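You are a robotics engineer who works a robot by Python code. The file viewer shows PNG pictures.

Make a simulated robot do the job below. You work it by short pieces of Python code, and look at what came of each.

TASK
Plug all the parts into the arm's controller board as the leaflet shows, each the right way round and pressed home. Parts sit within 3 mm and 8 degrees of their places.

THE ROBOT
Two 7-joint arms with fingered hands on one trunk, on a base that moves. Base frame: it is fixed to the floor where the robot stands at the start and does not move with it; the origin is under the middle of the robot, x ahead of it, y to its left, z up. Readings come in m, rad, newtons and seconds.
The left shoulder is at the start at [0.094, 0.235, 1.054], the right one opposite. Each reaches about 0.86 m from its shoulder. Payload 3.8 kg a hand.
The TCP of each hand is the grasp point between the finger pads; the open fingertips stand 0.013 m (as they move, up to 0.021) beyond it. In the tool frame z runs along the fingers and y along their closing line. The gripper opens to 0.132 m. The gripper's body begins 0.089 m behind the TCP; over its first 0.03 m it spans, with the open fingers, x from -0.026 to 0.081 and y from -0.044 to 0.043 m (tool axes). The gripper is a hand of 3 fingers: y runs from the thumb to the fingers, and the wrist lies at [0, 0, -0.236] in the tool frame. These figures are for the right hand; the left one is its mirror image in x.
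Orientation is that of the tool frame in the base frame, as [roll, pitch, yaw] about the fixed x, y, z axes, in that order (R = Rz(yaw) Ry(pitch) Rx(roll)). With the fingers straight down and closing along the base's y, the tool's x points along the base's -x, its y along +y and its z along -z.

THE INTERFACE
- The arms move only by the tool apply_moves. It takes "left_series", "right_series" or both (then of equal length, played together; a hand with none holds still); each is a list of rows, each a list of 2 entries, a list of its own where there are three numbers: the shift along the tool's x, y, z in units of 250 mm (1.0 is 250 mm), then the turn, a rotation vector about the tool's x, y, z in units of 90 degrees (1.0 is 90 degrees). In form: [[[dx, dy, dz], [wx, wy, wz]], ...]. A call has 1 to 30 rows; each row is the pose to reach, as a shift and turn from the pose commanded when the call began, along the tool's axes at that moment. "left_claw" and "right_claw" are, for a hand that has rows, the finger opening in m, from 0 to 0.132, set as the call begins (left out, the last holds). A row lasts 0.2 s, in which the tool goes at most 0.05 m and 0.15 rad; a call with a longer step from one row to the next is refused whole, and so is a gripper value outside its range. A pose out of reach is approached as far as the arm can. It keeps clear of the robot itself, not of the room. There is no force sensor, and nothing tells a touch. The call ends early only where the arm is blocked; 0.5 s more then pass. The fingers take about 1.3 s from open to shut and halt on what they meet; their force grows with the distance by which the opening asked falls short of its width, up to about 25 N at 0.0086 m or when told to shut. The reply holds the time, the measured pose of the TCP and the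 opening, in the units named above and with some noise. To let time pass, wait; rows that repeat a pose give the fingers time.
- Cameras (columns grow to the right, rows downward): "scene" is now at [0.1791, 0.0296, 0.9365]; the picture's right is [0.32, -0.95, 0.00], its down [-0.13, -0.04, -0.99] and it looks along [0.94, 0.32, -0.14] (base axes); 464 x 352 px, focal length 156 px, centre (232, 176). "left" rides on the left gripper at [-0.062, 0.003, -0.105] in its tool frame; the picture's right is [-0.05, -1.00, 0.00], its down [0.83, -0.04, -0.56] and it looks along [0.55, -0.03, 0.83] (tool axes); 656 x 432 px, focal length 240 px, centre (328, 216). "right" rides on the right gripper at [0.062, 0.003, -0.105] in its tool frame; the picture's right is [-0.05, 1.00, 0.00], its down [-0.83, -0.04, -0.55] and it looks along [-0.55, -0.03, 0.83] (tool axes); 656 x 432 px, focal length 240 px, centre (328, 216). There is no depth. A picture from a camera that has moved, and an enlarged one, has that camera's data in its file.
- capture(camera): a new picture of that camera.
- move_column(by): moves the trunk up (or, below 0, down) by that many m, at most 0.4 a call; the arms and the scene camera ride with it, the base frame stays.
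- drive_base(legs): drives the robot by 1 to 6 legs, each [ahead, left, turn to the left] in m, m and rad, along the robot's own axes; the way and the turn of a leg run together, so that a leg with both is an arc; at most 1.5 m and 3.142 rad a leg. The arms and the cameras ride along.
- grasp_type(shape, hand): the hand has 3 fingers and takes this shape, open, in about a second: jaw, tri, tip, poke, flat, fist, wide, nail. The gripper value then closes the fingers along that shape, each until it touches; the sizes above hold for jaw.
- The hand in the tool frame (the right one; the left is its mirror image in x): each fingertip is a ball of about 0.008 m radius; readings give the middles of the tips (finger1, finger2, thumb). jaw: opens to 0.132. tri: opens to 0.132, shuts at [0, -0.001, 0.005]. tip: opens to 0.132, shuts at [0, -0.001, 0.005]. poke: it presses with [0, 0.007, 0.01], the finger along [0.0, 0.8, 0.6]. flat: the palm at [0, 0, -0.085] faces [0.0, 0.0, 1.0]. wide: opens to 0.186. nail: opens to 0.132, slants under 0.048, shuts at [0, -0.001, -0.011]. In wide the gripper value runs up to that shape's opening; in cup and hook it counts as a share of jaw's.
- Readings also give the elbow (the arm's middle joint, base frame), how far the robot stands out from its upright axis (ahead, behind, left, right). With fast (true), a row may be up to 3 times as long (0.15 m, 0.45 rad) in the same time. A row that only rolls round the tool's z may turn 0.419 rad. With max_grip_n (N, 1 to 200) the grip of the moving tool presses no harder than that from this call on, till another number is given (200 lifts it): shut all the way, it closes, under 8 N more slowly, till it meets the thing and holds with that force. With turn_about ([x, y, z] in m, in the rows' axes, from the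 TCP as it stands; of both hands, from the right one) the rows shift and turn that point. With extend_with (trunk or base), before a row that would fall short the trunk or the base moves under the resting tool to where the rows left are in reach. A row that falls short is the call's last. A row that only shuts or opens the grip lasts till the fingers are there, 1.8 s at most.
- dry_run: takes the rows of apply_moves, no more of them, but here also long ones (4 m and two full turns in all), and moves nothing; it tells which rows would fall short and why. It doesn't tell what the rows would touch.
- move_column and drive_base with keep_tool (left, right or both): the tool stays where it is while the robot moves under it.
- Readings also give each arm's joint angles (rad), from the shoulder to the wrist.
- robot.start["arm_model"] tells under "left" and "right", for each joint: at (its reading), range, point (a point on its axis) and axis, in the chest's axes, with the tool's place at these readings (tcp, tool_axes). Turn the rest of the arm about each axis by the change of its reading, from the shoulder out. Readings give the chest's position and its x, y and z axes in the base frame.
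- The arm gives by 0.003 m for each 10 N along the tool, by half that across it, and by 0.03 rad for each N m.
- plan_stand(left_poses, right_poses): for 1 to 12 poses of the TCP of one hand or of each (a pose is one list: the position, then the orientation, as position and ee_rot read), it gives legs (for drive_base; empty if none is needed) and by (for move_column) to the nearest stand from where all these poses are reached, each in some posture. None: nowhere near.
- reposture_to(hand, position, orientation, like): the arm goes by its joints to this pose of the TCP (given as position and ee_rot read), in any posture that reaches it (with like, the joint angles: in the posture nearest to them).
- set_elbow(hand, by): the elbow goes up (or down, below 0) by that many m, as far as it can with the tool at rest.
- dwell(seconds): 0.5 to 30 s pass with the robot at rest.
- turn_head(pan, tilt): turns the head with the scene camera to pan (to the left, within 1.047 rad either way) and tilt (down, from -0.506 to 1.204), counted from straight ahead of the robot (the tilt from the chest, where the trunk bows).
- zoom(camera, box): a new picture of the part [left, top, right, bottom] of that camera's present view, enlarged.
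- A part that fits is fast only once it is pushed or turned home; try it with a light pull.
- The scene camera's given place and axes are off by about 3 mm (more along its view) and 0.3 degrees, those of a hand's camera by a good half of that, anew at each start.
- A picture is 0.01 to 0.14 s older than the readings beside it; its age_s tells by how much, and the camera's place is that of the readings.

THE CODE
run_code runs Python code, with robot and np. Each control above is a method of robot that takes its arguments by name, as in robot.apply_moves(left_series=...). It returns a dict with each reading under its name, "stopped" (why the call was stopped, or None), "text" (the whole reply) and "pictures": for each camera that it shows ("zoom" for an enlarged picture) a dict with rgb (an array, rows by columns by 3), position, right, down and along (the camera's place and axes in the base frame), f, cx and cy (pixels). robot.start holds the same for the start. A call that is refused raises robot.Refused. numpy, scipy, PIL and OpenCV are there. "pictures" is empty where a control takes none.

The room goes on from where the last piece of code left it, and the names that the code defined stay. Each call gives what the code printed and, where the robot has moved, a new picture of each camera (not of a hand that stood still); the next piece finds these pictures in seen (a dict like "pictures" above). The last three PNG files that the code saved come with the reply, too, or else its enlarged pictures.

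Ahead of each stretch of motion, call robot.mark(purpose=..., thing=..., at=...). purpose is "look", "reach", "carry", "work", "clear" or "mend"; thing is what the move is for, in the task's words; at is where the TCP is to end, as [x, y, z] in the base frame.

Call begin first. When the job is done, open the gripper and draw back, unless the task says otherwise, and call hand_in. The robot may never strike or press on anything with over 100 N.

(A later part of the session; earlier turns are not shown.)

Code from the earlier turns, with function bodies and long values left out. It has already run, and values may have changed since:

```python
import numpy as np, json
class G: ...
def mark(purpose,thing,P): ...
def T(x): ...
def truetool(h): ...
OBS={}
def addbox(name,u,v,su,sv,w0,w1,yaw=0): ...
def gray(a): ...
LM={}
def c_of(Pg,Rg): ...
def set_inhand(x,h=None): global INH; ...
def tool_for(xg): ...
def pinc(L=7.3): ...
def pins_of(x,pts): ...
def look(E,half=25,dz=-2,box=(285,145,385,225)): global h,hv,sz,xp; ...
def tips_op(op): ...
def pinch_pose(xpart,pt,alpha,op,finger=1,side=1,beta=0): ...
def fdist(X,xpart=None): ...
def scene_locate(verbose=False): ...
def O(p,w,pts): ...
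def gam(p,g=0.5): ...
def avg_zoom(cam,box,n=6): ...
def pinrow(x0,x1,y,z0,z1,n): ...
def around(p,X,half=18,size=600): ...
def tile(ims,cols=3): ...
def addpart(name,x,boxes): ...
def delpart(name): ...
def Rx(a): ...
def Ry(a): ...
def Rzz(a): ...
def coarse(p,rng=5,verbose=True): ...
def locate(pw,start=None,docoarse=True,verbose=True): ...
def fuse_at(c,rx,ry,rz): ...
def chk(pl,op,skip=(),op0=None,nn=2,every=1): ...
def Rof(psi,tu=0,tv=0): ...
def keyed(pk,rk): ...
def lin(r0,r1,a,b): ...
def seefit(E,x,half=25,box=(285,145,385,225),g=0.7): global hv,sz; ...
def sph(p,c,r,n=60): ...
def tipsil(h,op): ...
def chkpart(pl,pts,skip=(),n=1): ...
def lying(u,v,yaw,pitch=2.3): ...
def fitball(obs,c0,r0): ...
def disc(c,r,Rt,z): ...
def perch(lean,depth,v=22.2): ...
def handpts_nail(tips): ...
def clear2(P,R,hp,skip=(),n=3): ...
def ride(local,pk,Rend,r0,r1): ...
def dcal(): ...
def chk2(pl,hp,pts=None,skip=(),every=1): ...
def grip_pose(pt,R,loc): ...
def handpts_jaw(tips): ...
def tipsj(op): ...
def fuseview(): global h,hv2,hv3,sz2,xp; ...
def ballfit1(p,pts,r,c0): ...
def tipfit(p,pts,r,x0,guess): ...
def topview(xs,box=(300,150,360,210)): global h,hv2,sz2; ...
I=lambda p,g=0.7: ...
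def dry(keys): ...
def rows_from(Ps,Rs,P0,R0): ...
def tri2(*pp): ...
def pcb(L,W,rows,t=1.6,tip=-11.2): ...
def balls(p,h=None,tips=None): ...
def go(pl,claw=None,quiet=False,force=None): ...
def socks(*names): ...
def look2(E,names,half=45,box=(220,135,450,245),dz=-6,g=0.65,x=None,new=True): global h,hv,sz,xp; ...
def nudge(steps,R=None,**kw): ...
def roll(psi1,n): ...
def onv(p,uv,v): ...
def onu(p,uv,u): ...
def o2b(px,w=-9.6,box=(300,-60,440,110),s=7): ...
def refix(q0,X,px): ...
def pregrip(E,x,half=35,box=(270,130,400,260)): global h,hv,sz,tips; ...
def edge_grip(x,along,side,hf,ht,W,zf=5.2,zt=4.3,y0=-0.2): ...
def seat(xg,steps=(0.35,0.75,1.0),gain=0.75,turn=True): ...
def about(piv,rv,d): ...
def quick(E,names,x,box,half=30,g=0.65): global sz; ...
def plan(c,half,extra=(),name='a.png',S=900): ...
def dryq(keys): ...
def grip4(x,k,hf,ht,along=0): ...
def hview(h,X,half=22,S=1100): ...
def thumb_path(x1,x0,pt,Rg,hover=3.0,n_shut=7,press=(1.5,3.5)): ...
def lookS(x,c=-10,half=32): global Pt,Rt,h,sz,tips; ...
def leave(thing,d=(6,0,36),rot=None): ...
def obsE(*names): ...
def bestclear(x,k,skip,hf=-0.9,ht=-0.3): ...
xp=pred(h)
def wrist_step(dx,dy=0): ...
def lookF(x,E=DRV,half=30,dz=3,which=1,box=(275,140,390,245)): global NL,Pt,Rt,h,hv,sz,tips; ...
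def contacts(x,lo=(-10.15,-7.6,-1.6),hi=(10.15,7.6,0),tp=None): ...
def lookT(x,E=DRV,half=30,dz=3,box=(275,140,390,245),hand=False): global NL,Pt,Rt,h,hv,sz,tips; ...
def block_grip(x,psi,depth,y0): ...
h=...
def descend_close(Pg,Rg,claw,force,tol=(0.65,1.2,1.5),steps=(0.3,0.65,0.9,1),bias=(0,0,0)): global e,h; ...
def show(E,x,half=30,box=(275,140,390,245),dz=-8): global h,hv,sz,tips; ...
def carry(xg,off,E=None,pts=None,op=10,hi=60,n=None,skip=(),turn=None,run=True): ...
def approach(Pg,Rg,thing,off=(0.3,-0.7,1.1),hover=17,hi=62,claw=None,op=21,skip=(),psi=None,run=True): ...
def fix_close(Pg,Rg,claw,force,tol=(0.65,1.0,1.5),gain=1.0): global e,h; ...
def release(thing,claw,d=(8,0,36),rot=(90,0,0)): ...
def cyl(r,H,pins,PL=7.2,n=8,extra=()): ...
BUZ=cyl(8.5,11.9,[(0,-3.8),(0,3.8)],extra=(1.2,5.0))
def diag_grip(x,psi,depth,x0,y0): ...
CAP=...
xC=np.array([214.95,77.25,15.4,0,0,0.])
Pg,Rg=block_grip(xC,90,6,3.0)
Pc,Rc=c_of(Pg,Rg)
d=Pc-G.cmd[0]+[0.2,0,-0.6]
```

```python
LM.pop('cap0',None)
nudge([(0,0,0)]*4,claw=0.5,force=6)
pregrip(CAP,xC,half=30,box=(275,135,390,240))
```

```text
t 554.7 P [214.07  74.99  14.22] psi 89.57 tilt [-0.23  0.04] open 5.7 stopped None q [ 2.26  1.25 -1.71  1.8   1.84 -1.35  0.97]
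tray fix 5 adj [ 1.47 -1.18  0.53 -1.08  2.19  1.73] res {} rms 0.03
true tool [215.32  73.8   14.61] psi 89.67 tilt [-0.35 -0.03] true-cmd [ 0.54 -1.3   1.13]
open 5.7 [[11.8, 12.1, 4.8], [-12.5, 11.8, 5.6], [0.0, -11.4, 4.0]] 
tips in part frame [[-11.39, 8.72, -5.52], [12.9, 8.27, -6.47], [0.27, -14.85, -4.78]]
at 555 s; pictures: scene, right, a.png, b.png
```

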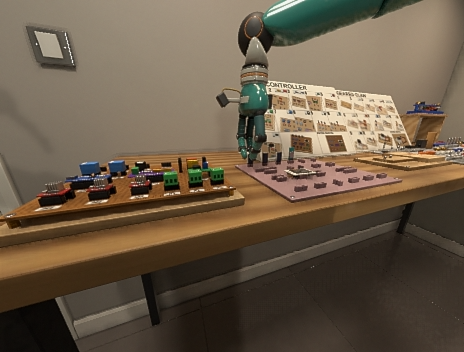

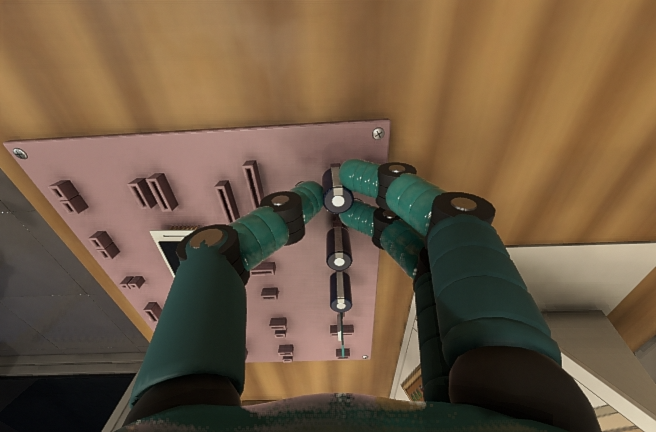

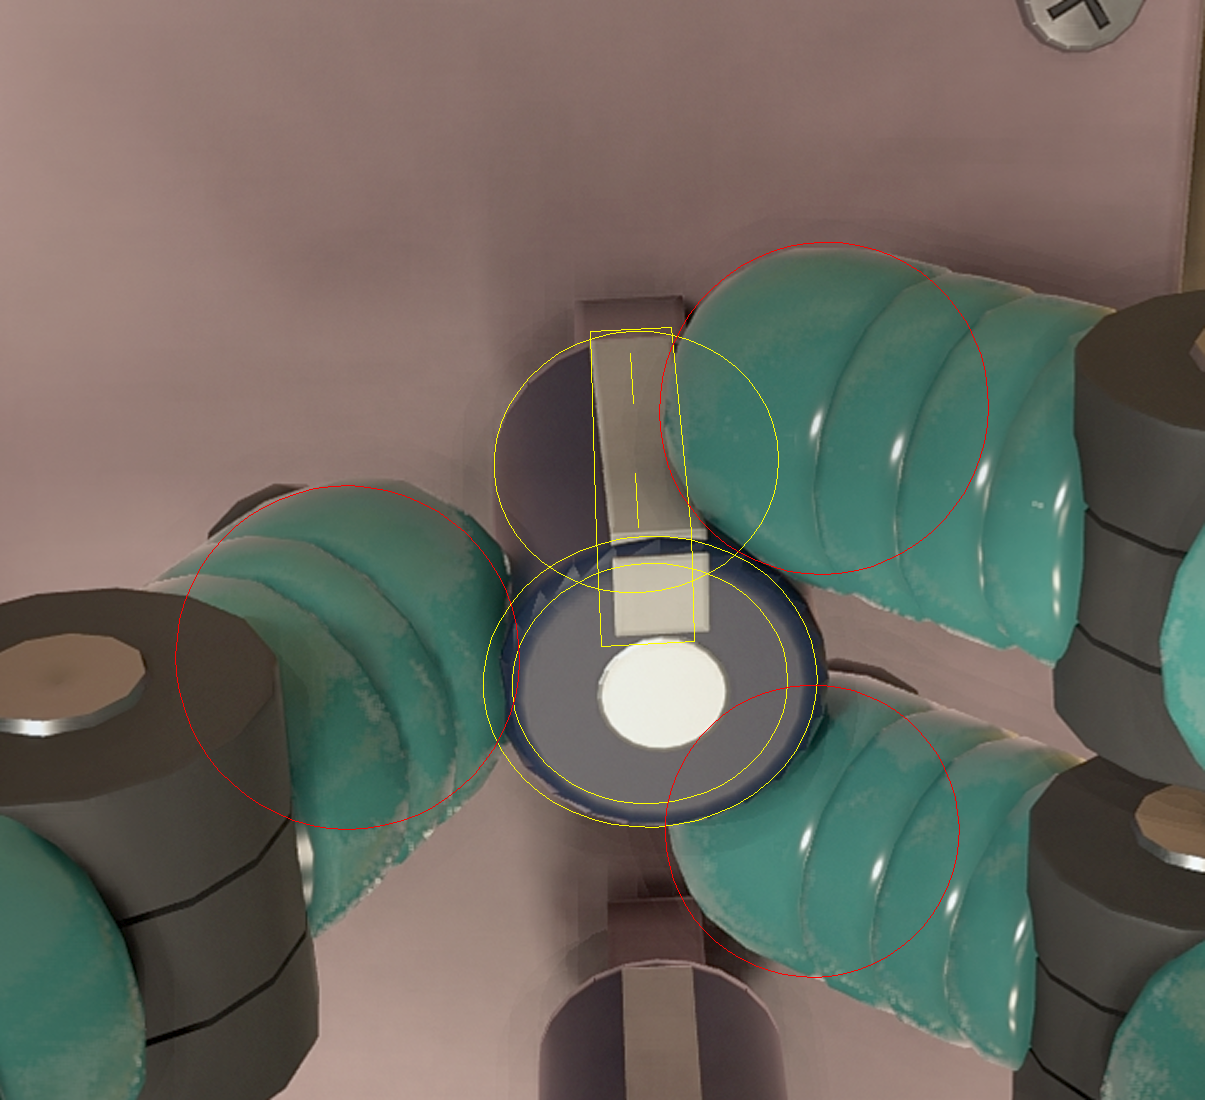

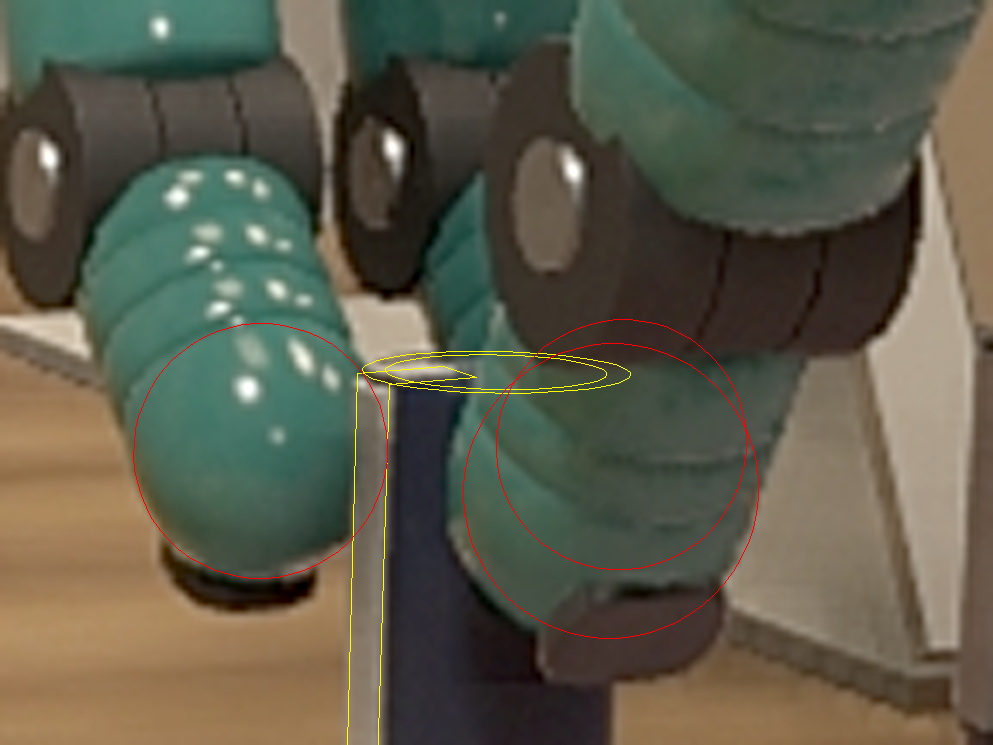

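```python
set_inhand([215.0,77.95,15.5,-1.5,0,0],h)
mark('carry','capacitor',[-90,66,39])
nudge([(0,0,2),(0,0,6),(0,0,11),(0,0,15)])
x=show(CAP,None,half=28,dz=-16,box=(275,135,390,240))
```

```text
in hand [ 0.34  4.15 -0.89]
t 556.0 P [215.23  76.51  30.02] psi 89.57 tilt [-0.23  0.04] open 6.7 stopped None q [ 2.28  1.26 -1.69  1.79  1.86 -1.38  0.96]
tray fix 5 adj [ 0.63 -2.04 -0.02 -0.82  1.87  1.96] res {} rms 0.03
true tool [215.66  74.5   29.89] psi 89.68 tilt [-0.34 -0.01] true-cmd [ 0.89 -0.6   1.4 ]
open 6.7 [[11.8, 12.1, 4.8], [-12.1, 11.1, 5.5], [0.0, -11.4, 4.0]]
drawn at [215.35  78.65  30.78  -1.49  -0.02   0.01]
at 556 s; pictures: scene, right, a.png, b.png
```

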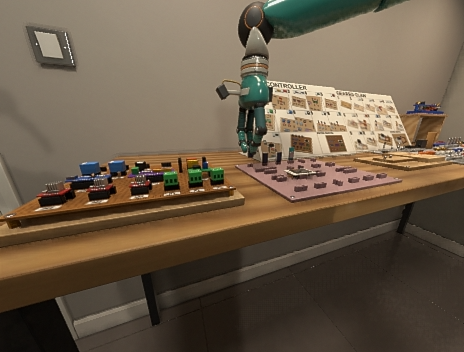

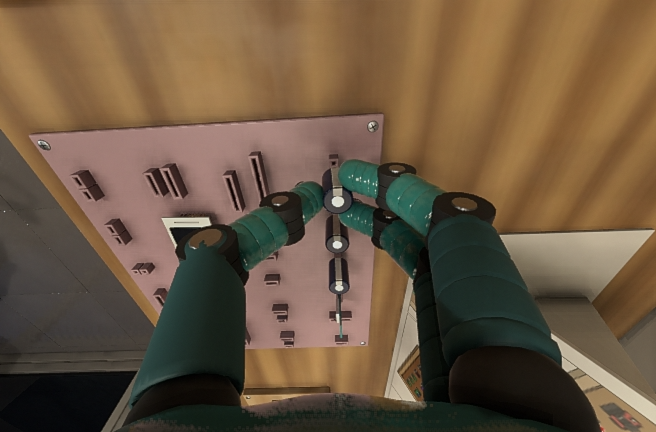

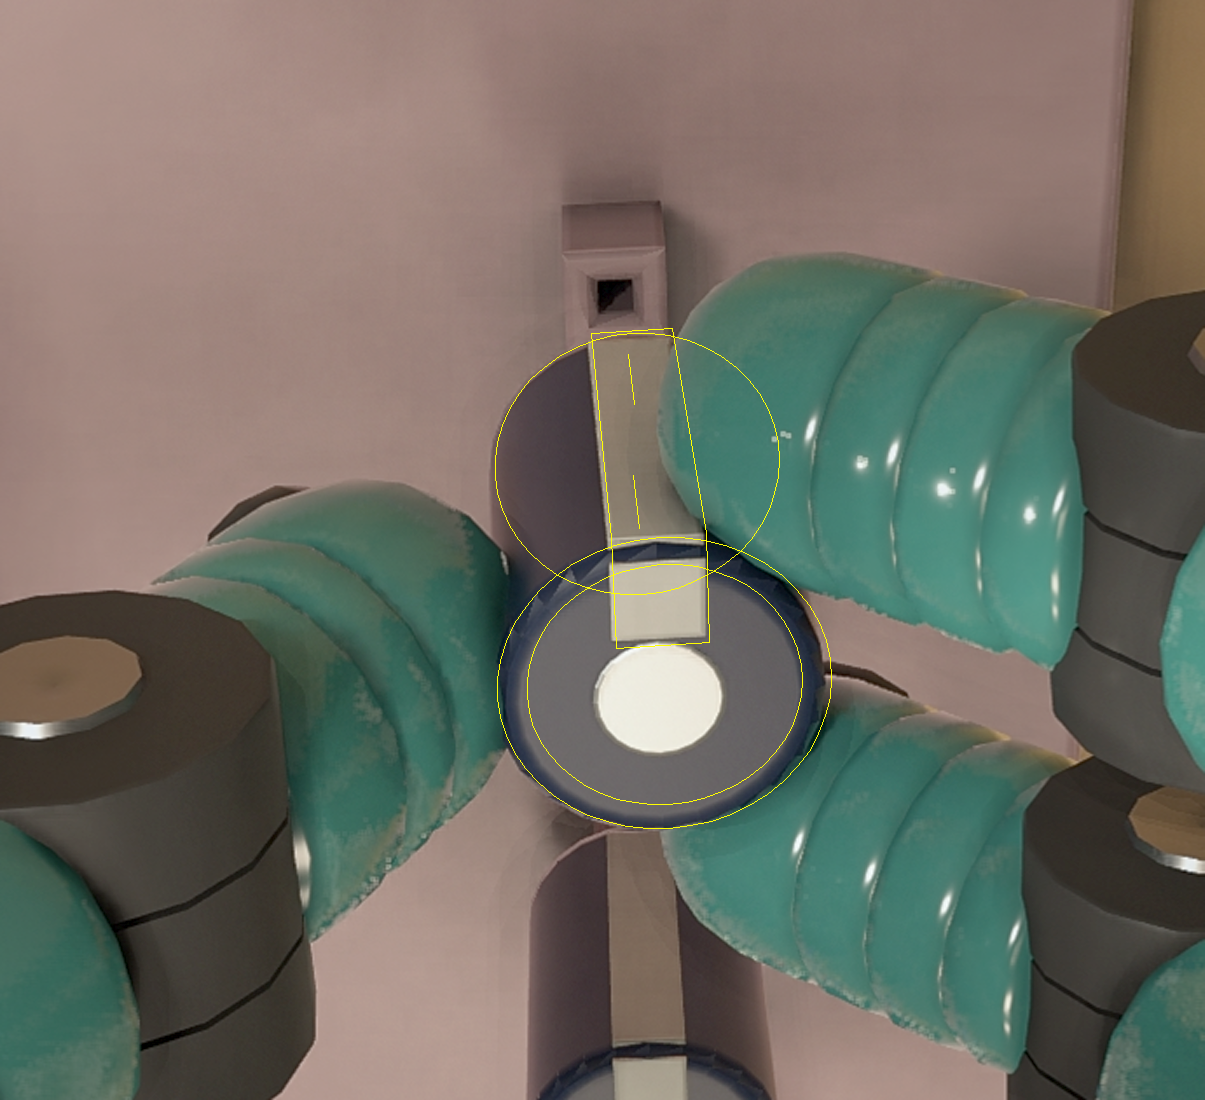

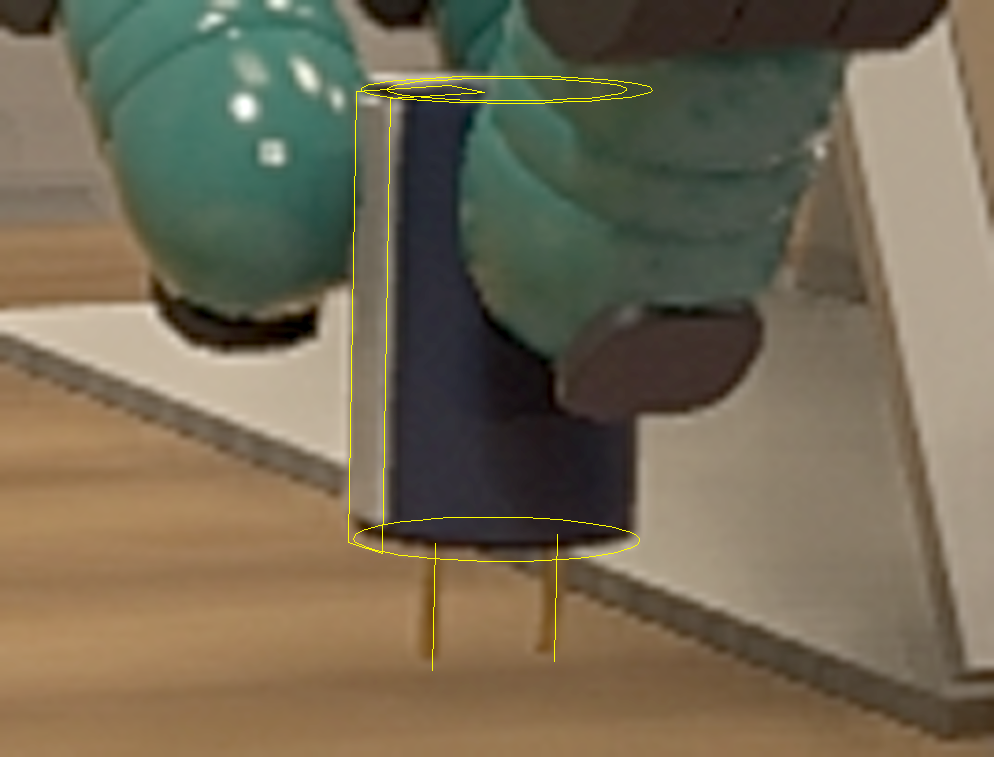

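```python
CAP=cyl(8.0,24.8,[(-3.8,0),(3.8,0)],extra=(6.6,))+[np.array([[-2.8,-2.2,0.1],[-2.8,2.2,0.1],[-8.1,2.2,0],[-8.1,2.2,-24.8],[-8.1,-2.2,-24.8],[-8.1,-2.2,0],[-2.8,-2.2,0.1]])];CAPP=np.array([[-3.8,0,-32.0],[3.8,0,-32.0]])
set_inhand(x+[0.25,-0.2,0.3,0.2,1.1,0],h)
addbox('hC0',215,77.25,13.5,6,-18.2,-9.6)
xg=np.array([-89.97,70.05,45,0,0,0.]);Pg,Rg=tool_for(xg)
for dz in (12,15): print(clear2(Pg-[0,1,dz],Rg,handpts_jaw(tipsj(6)),n=4))
pl=carry(xg,[0.9,-0.4,2.6],pts=list(CAPP),op=6,hi=68)
look2(CAP,('sC0',),26,(275,135,390,240),dz=-21)
```

```text
in hand [ 0.1   3.95 -1.19]
[(7.4, 'K1', 'thd'), (10.2, 'sC0', 'f1n'), (16.6, 'board', 'thn'), (16.6, 'sK0a', 'thn')]
[(5.3, 'K1', 'thd'), (7.6, 'sC0', 'f1n'), (13.6, 'board', 'thn'), (14.4, 'sK0a', 'thn')]
rows 19 max step 34.8 mm 0.001 rad
0 [214.5  74.5  35.7] [(19.4, 'cap1', 'f2n'), (31.4, 'hC0', 'f2n')] (14.5, 'hC0')
3 [188.7  73.7  59. ] [(53.3, 'cap1', 'f2n'), (54.7, 'hC0', 'f2n')] (41.1, 'hC0')
6 [117.3  71.7  67.6] [(44.9, 'sdispR', 'thn'), (52.7, 'red', 'thn')] (36.9, 'board')
9 [20.2 69.  69.1] [(42.1, 'sdispL', 'thn'), (46.5, 'sRAD', 'f1n')] (29.8, 'sRAD')
12 [-64.9  66.6  65.4] [(31.5, 'K2', 'thn'), (33.2, 'K1', 'thn')] (26.2, 'sC1')
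15 [-88.9  66.   53.5] [(21.6, 'K1', 'thn'), (30.9, 'sC0', 'f1n')] (14.3, 'sC0')
18 [-89.9  65.9  42.5] [(13.7, 'K1', 'thn'), (20.4, 'sC0', 'f1n')] (3.3, 'sC0')
every row is in reach
right fingertips at the last pose, as now bent (base frame): [[0.771, 0.511, 0.883], [0.765, 0.488
t 560.1 P [-90.36  66.39  42.22] psi 89.69 tilt [0.35 1.06] open 5.4 stopped None q [ 2.42  0.42 -1.64  1.24  1.97 -1.41  1.27]
board fix nh 2250 dpos [ 0.58 -0.95  0.7 ] drot [-0.4  0.1  0.1]
true tool [-89.79  65.39  42.91] psi 89.69 tilt [0.34 1.04] true-cmd [ 1.   -1.13  1.78]
tips [[11.8, 12.1, 4.8], [-12.1, 11.1, 5.5], [0.0, -11.4, 4.0]] open 5.4
pred [-89.87  69.32  44.17  -0.24   0.4    0.04]
at 560 s; pictures: scene, right, a.png, b.png
```

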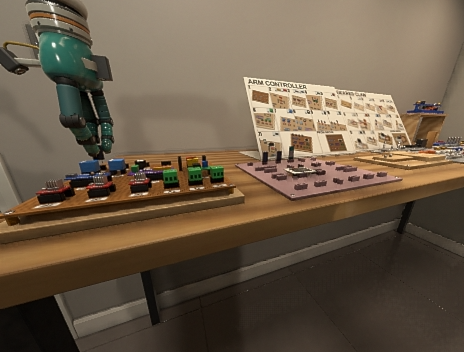

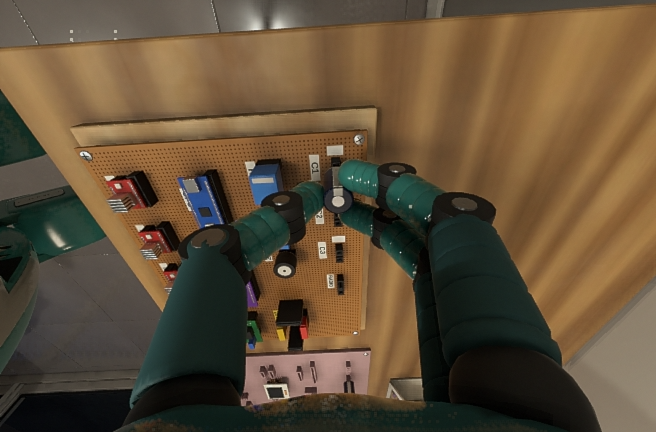

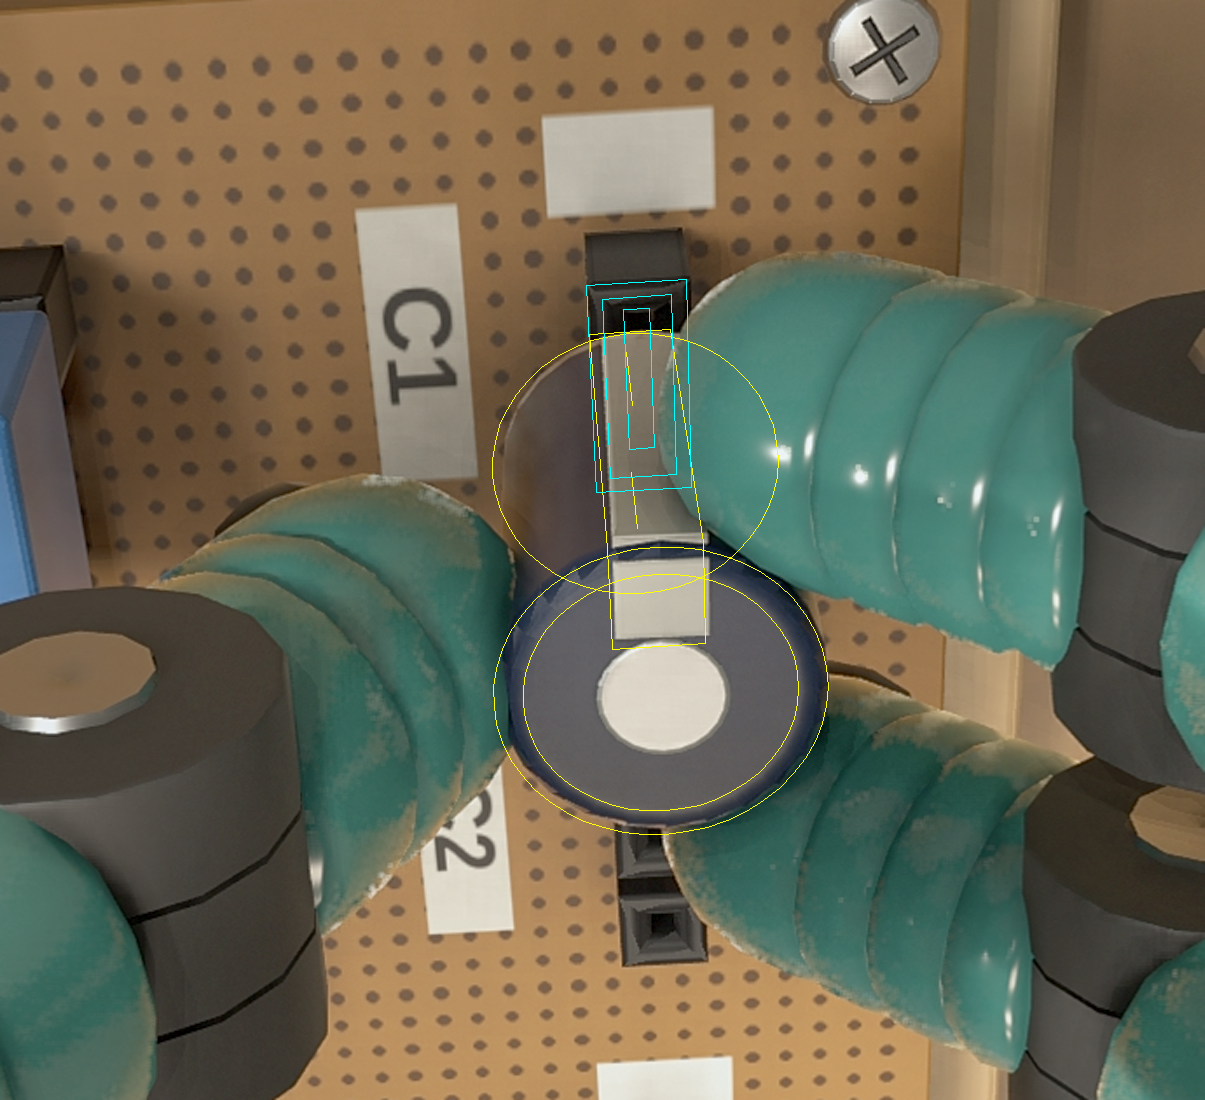

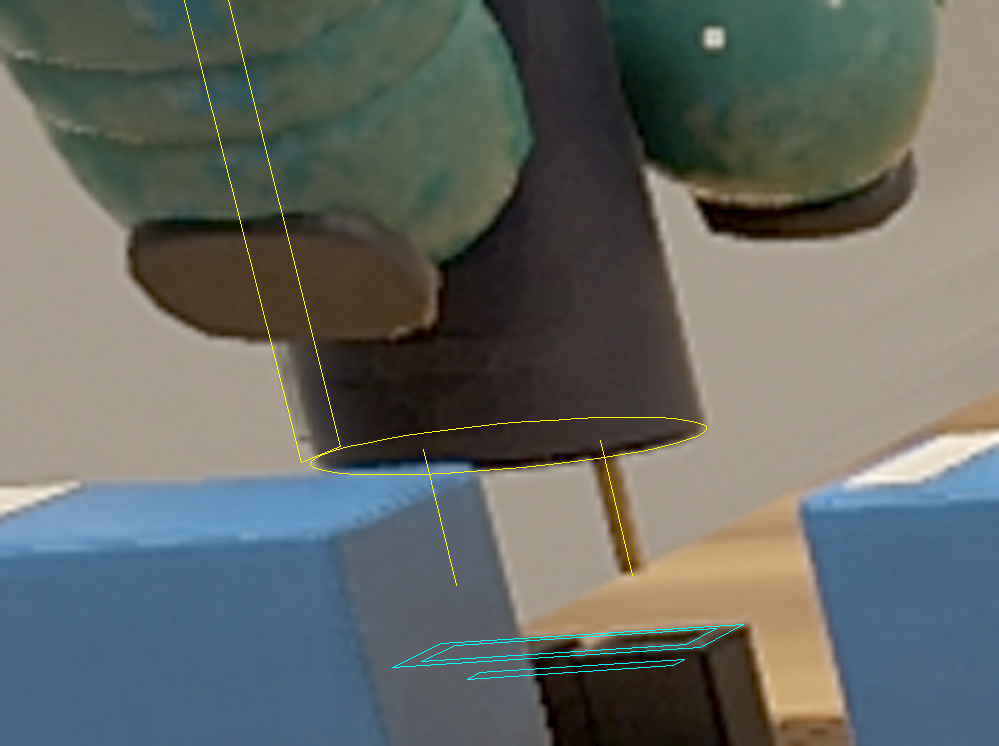

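```python
set_inhand(xp+[-0.2,0.15,0,1.0,0.1,0],h)
seat([-89.97,70.05,39.9,0,0,0],gain=0.8)
look2(CAP,('sC0',),26,(275,135,390,240),dz=-21)
```

```text
in hand [ 0.3   4.1  -1.19]
move [ 0.11  0.56 -4.21] turn 0.91
t 560.9 P [-90.12  67.95  40.42] psi 89.57 tilt [0.81 0.49] open 5.4 stopped None q [ 2.41  0.41 -1.64  1.21  1.98 -1.43  1.26]
board fix nh 2218 dpos [-0.29 -1.25 -0.36] drot [-3.7 -2.   1. ]
true tool [-90.2   66.37  40.18] psi 89.63 tilt [0.92 0.27] true-cmd [ 0.5  -0.61  3.27]
tips [[11.8, 12.1, 4.8], [-12.1, 11.1, 5.5], [0.0, -11.4, 4.0]] open 5.4
pred [-90.49  70.46  41.39   0.    -0.07  -0.04]
at 561 s; pictures: scene, a.png, b.png
```

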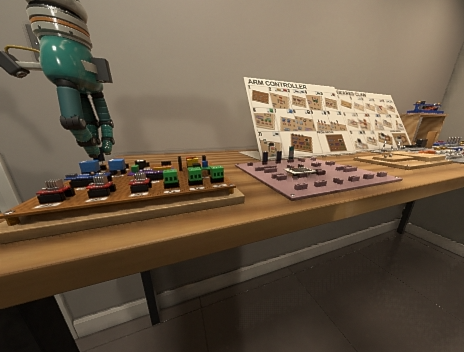

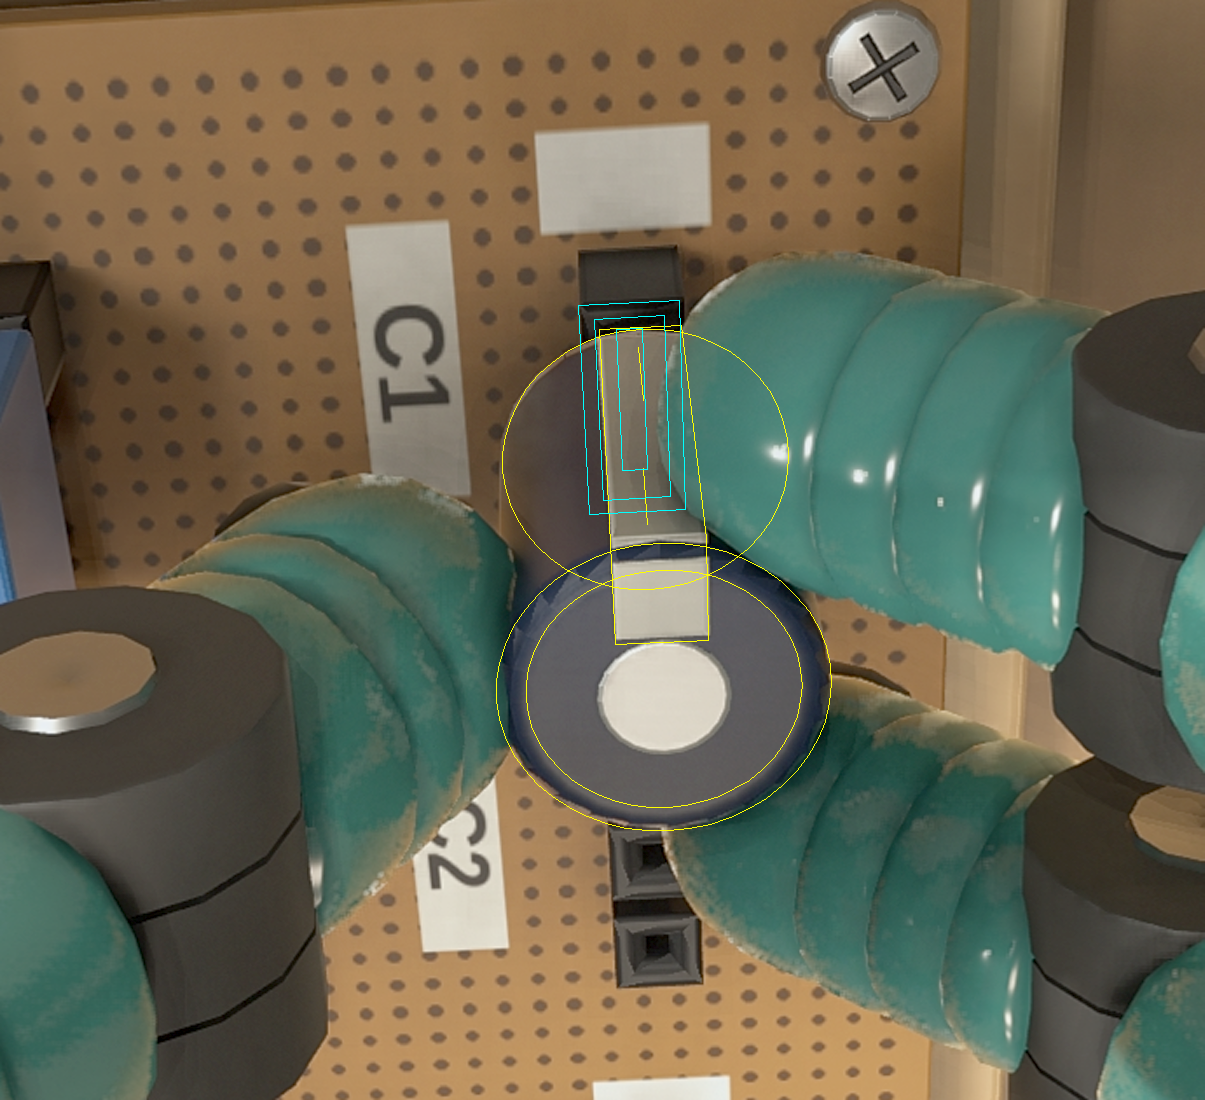

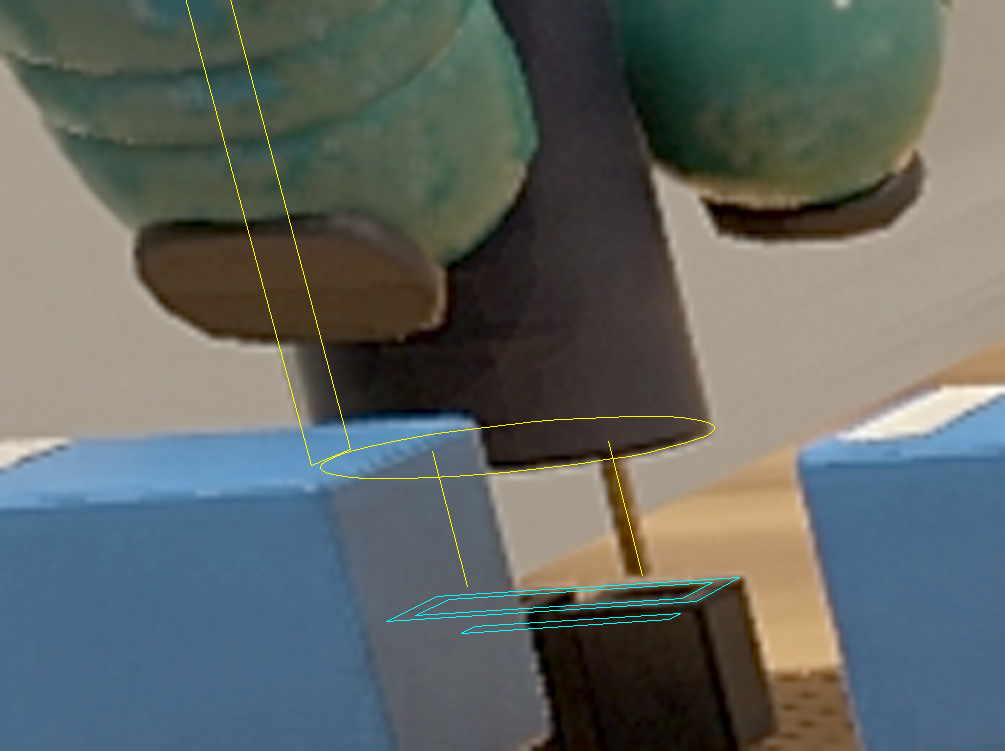

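```python
set_inhand(xp+[-0.05,0,0,-0.15,0.4,0],h)
nudge([(0.65,-0.3,-0.3),(0.65,-0.3,-1.5)])
look2(CAP,('sC0',),26,(275,135,390,240),dz=-21)
```

```text
in hand [ 0.35  4.1  -1.19]
t 561.5 P [-90.36  66.99  38.42] psi 89.57 tilt [0.81 0.49] open 5.4 stopped None q [ 2.41  0.41 -1.64  1.22  1.98 -1.42  1.26]
board fix nh 2238 dpos [ 0.72 -0.84  0.12] drot [-2.9 -2.2  1.4]
true tool [-89.41  65.94  38.67] psi 89.65 tilt [0.93 0.32] true-cmd [ 0.64 -0.73  3.26]
tips [[11.8, 12.1, 4.8], [-12.1, 11.1, 5.5], [0.0, -11.4, 4.0]] open 5.4
pred [-89.75  70.03  39.88  -0.1    0.31  -0.01]
at 562 s; pictures: scene, a.png, b.png
```

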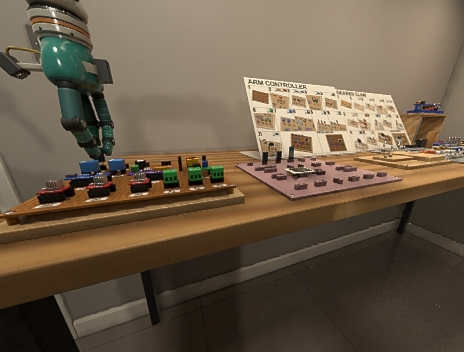

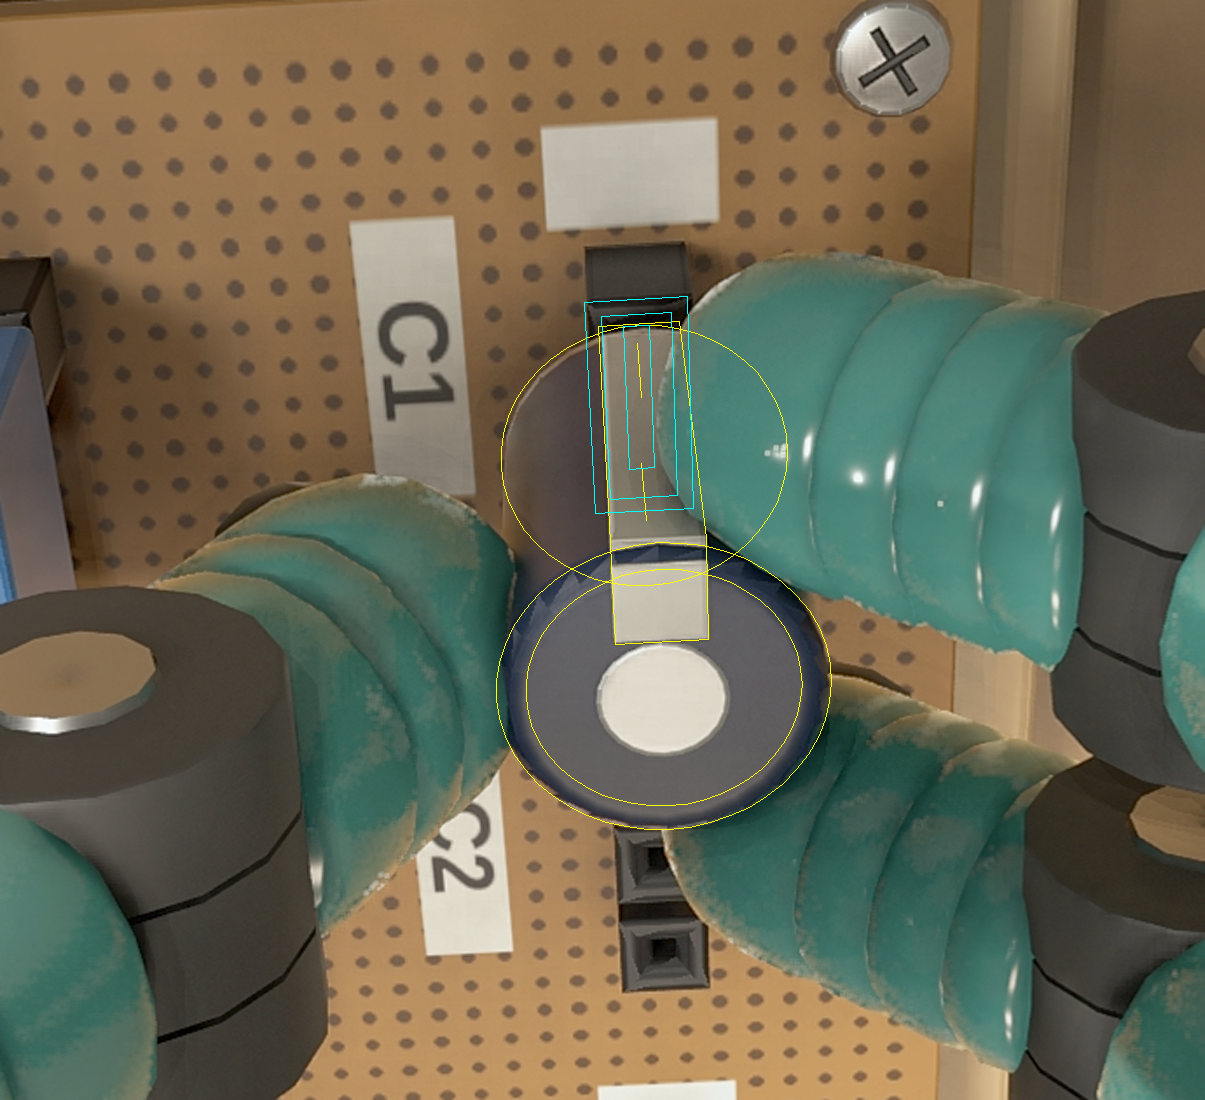

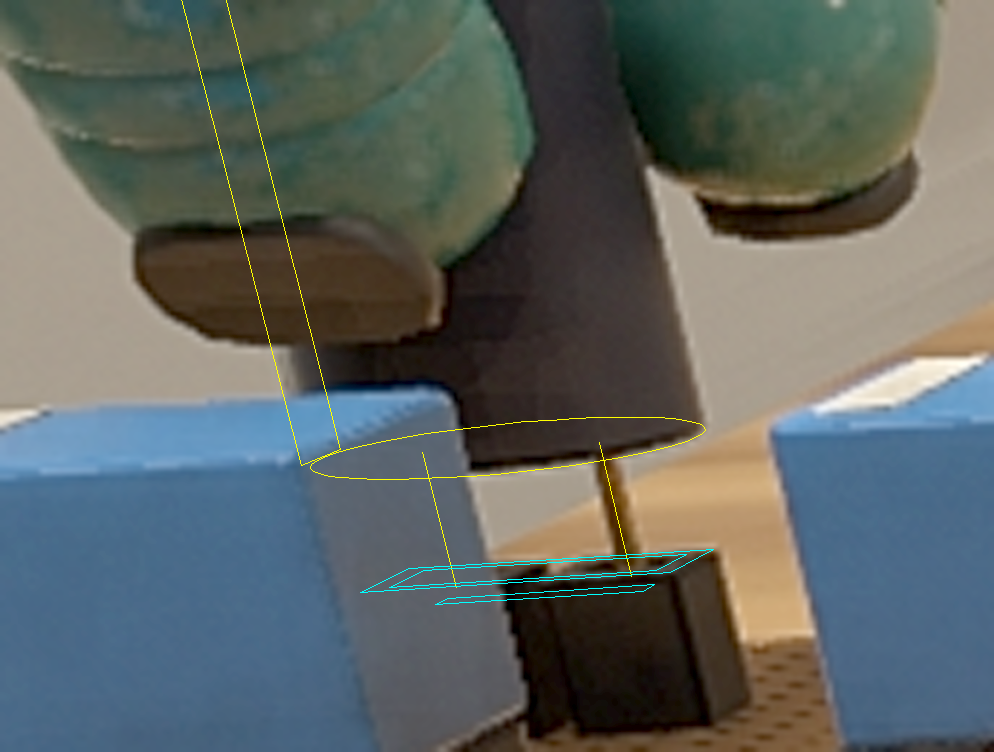

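```python
mark('work','capacitor',G.cmd[0]+[0,0,-5])
nudge([(0,-0.2,-0.2),(0.1,-0.5,-0.7),(0.1,-0.7,-1.5),(0.2,-1.0,-3),(0.3,-1.2,-4.7),(0.4,-1.4,-6.5)],claw=0,force=15)
look2(CAP,('sC0',),26,(275,135,390,240),dz=-18,x=[-89.97,70.05,37.3,0,0,0])
```

```text
t 563.0 P [-89.05  67.02  34.62] psi 89.57 tilt [0.69 0.6 ] open 5.4 stopped None q [ 2.4   0.42 -1.64  1.23  1.97 -1.41  1.27]
board fix nh 2234 dpos [-0.18 -1.76  0.21] drot [-0.9 -1.1  1.2]
true tool [-89.12  65.24  34.89] psi 89.64 tilt [0.75 0.55] true-cmd [ 0.53 -0.04  5.98]
tips [[12.2, 10.5, 5.2], [-12.1, 11.1, 5.5], [-0.3, -10.0, 3.8]] open 5.4
pred [-89.97  70.05  37.3    0.     0.     0.  ]
at 563 s; pictures: scene, right, a.png, b.png
```

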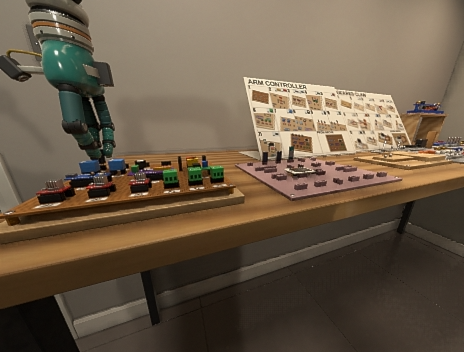

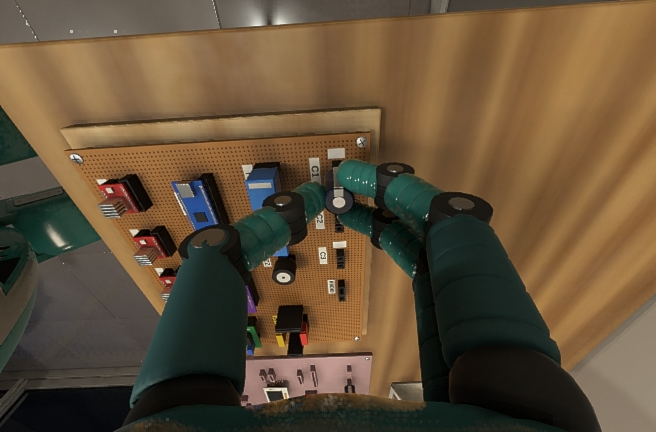

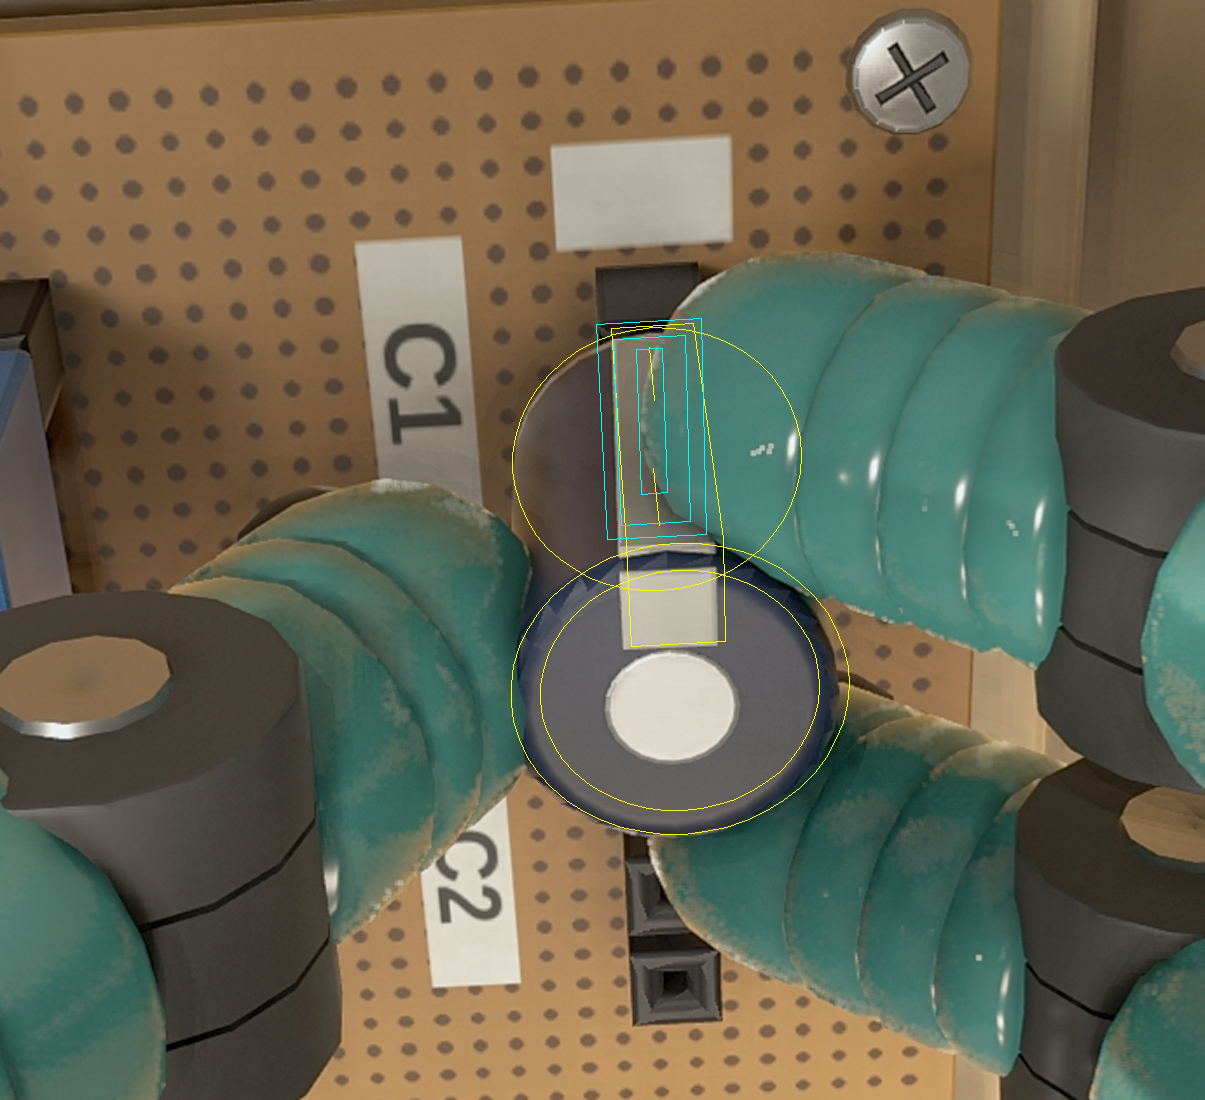

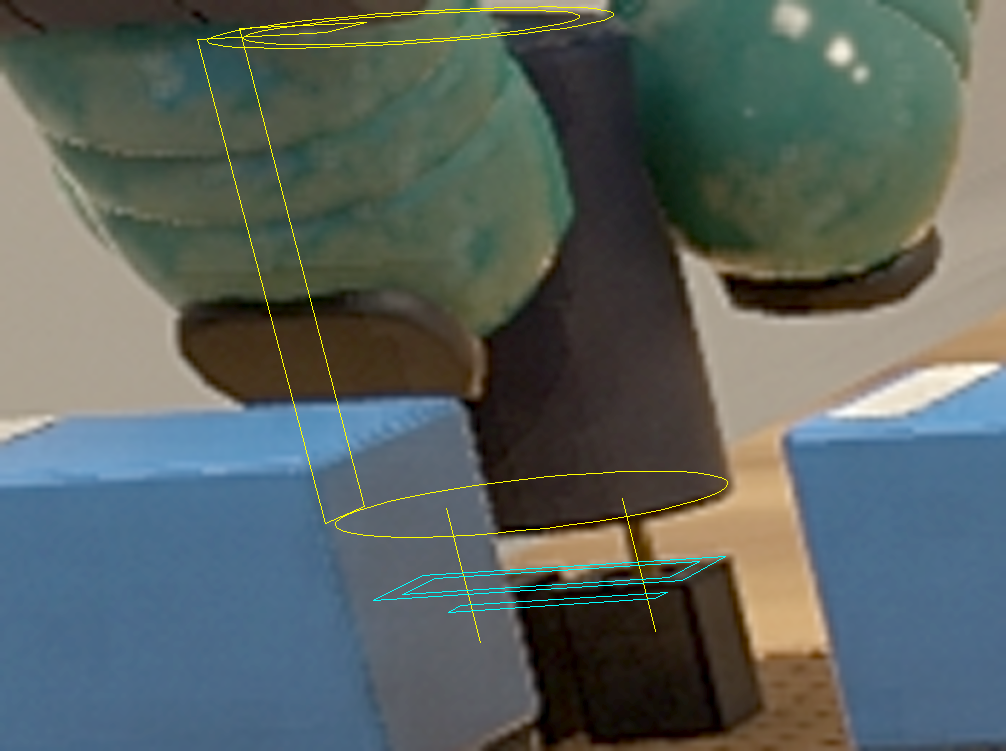

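```python
nudge([(-0.1,0.1,-0.4),(-0.1,0.1,-1.6),(-0.1,0.1,-3.3),(0,0,-5.1),(0.1,-0.1,-6.6),(0.2,-0.2,-7.6)],claw=0,force=18)
look2(CAP,('sC0',),26,(275,135,390,240),dz=-15,x=[-89.97,70.05,33.3,0,0,0])
```

```text
t 564.3 P [-89.52  65.62  29.92] psi 89.52 tilt [0.75 0.77] open 5.3 stopped None q [ 2.4   0.41 -1.64  1.23  1.96 -1.4   1.27]
board fix nh 2238 dpos [ 0.35 -0.09  0.72] drot [-2.4  1.5  1.8]
true tool [-89.33  65.39  30.55] psi 89.62 tilt [0.66 0.64] true-cmd [0.12 0.32 9.24]
tips [[12.2, 10.5, 5.2], [-12.2, 10.5, 4.7], [-0.3, -10.0, 3.8]] open 5.3
pred [-89.97  70.05  33.3    0.     0.     0.  ]
at 564 s; pictures: scene, right, a.png, b.png
```

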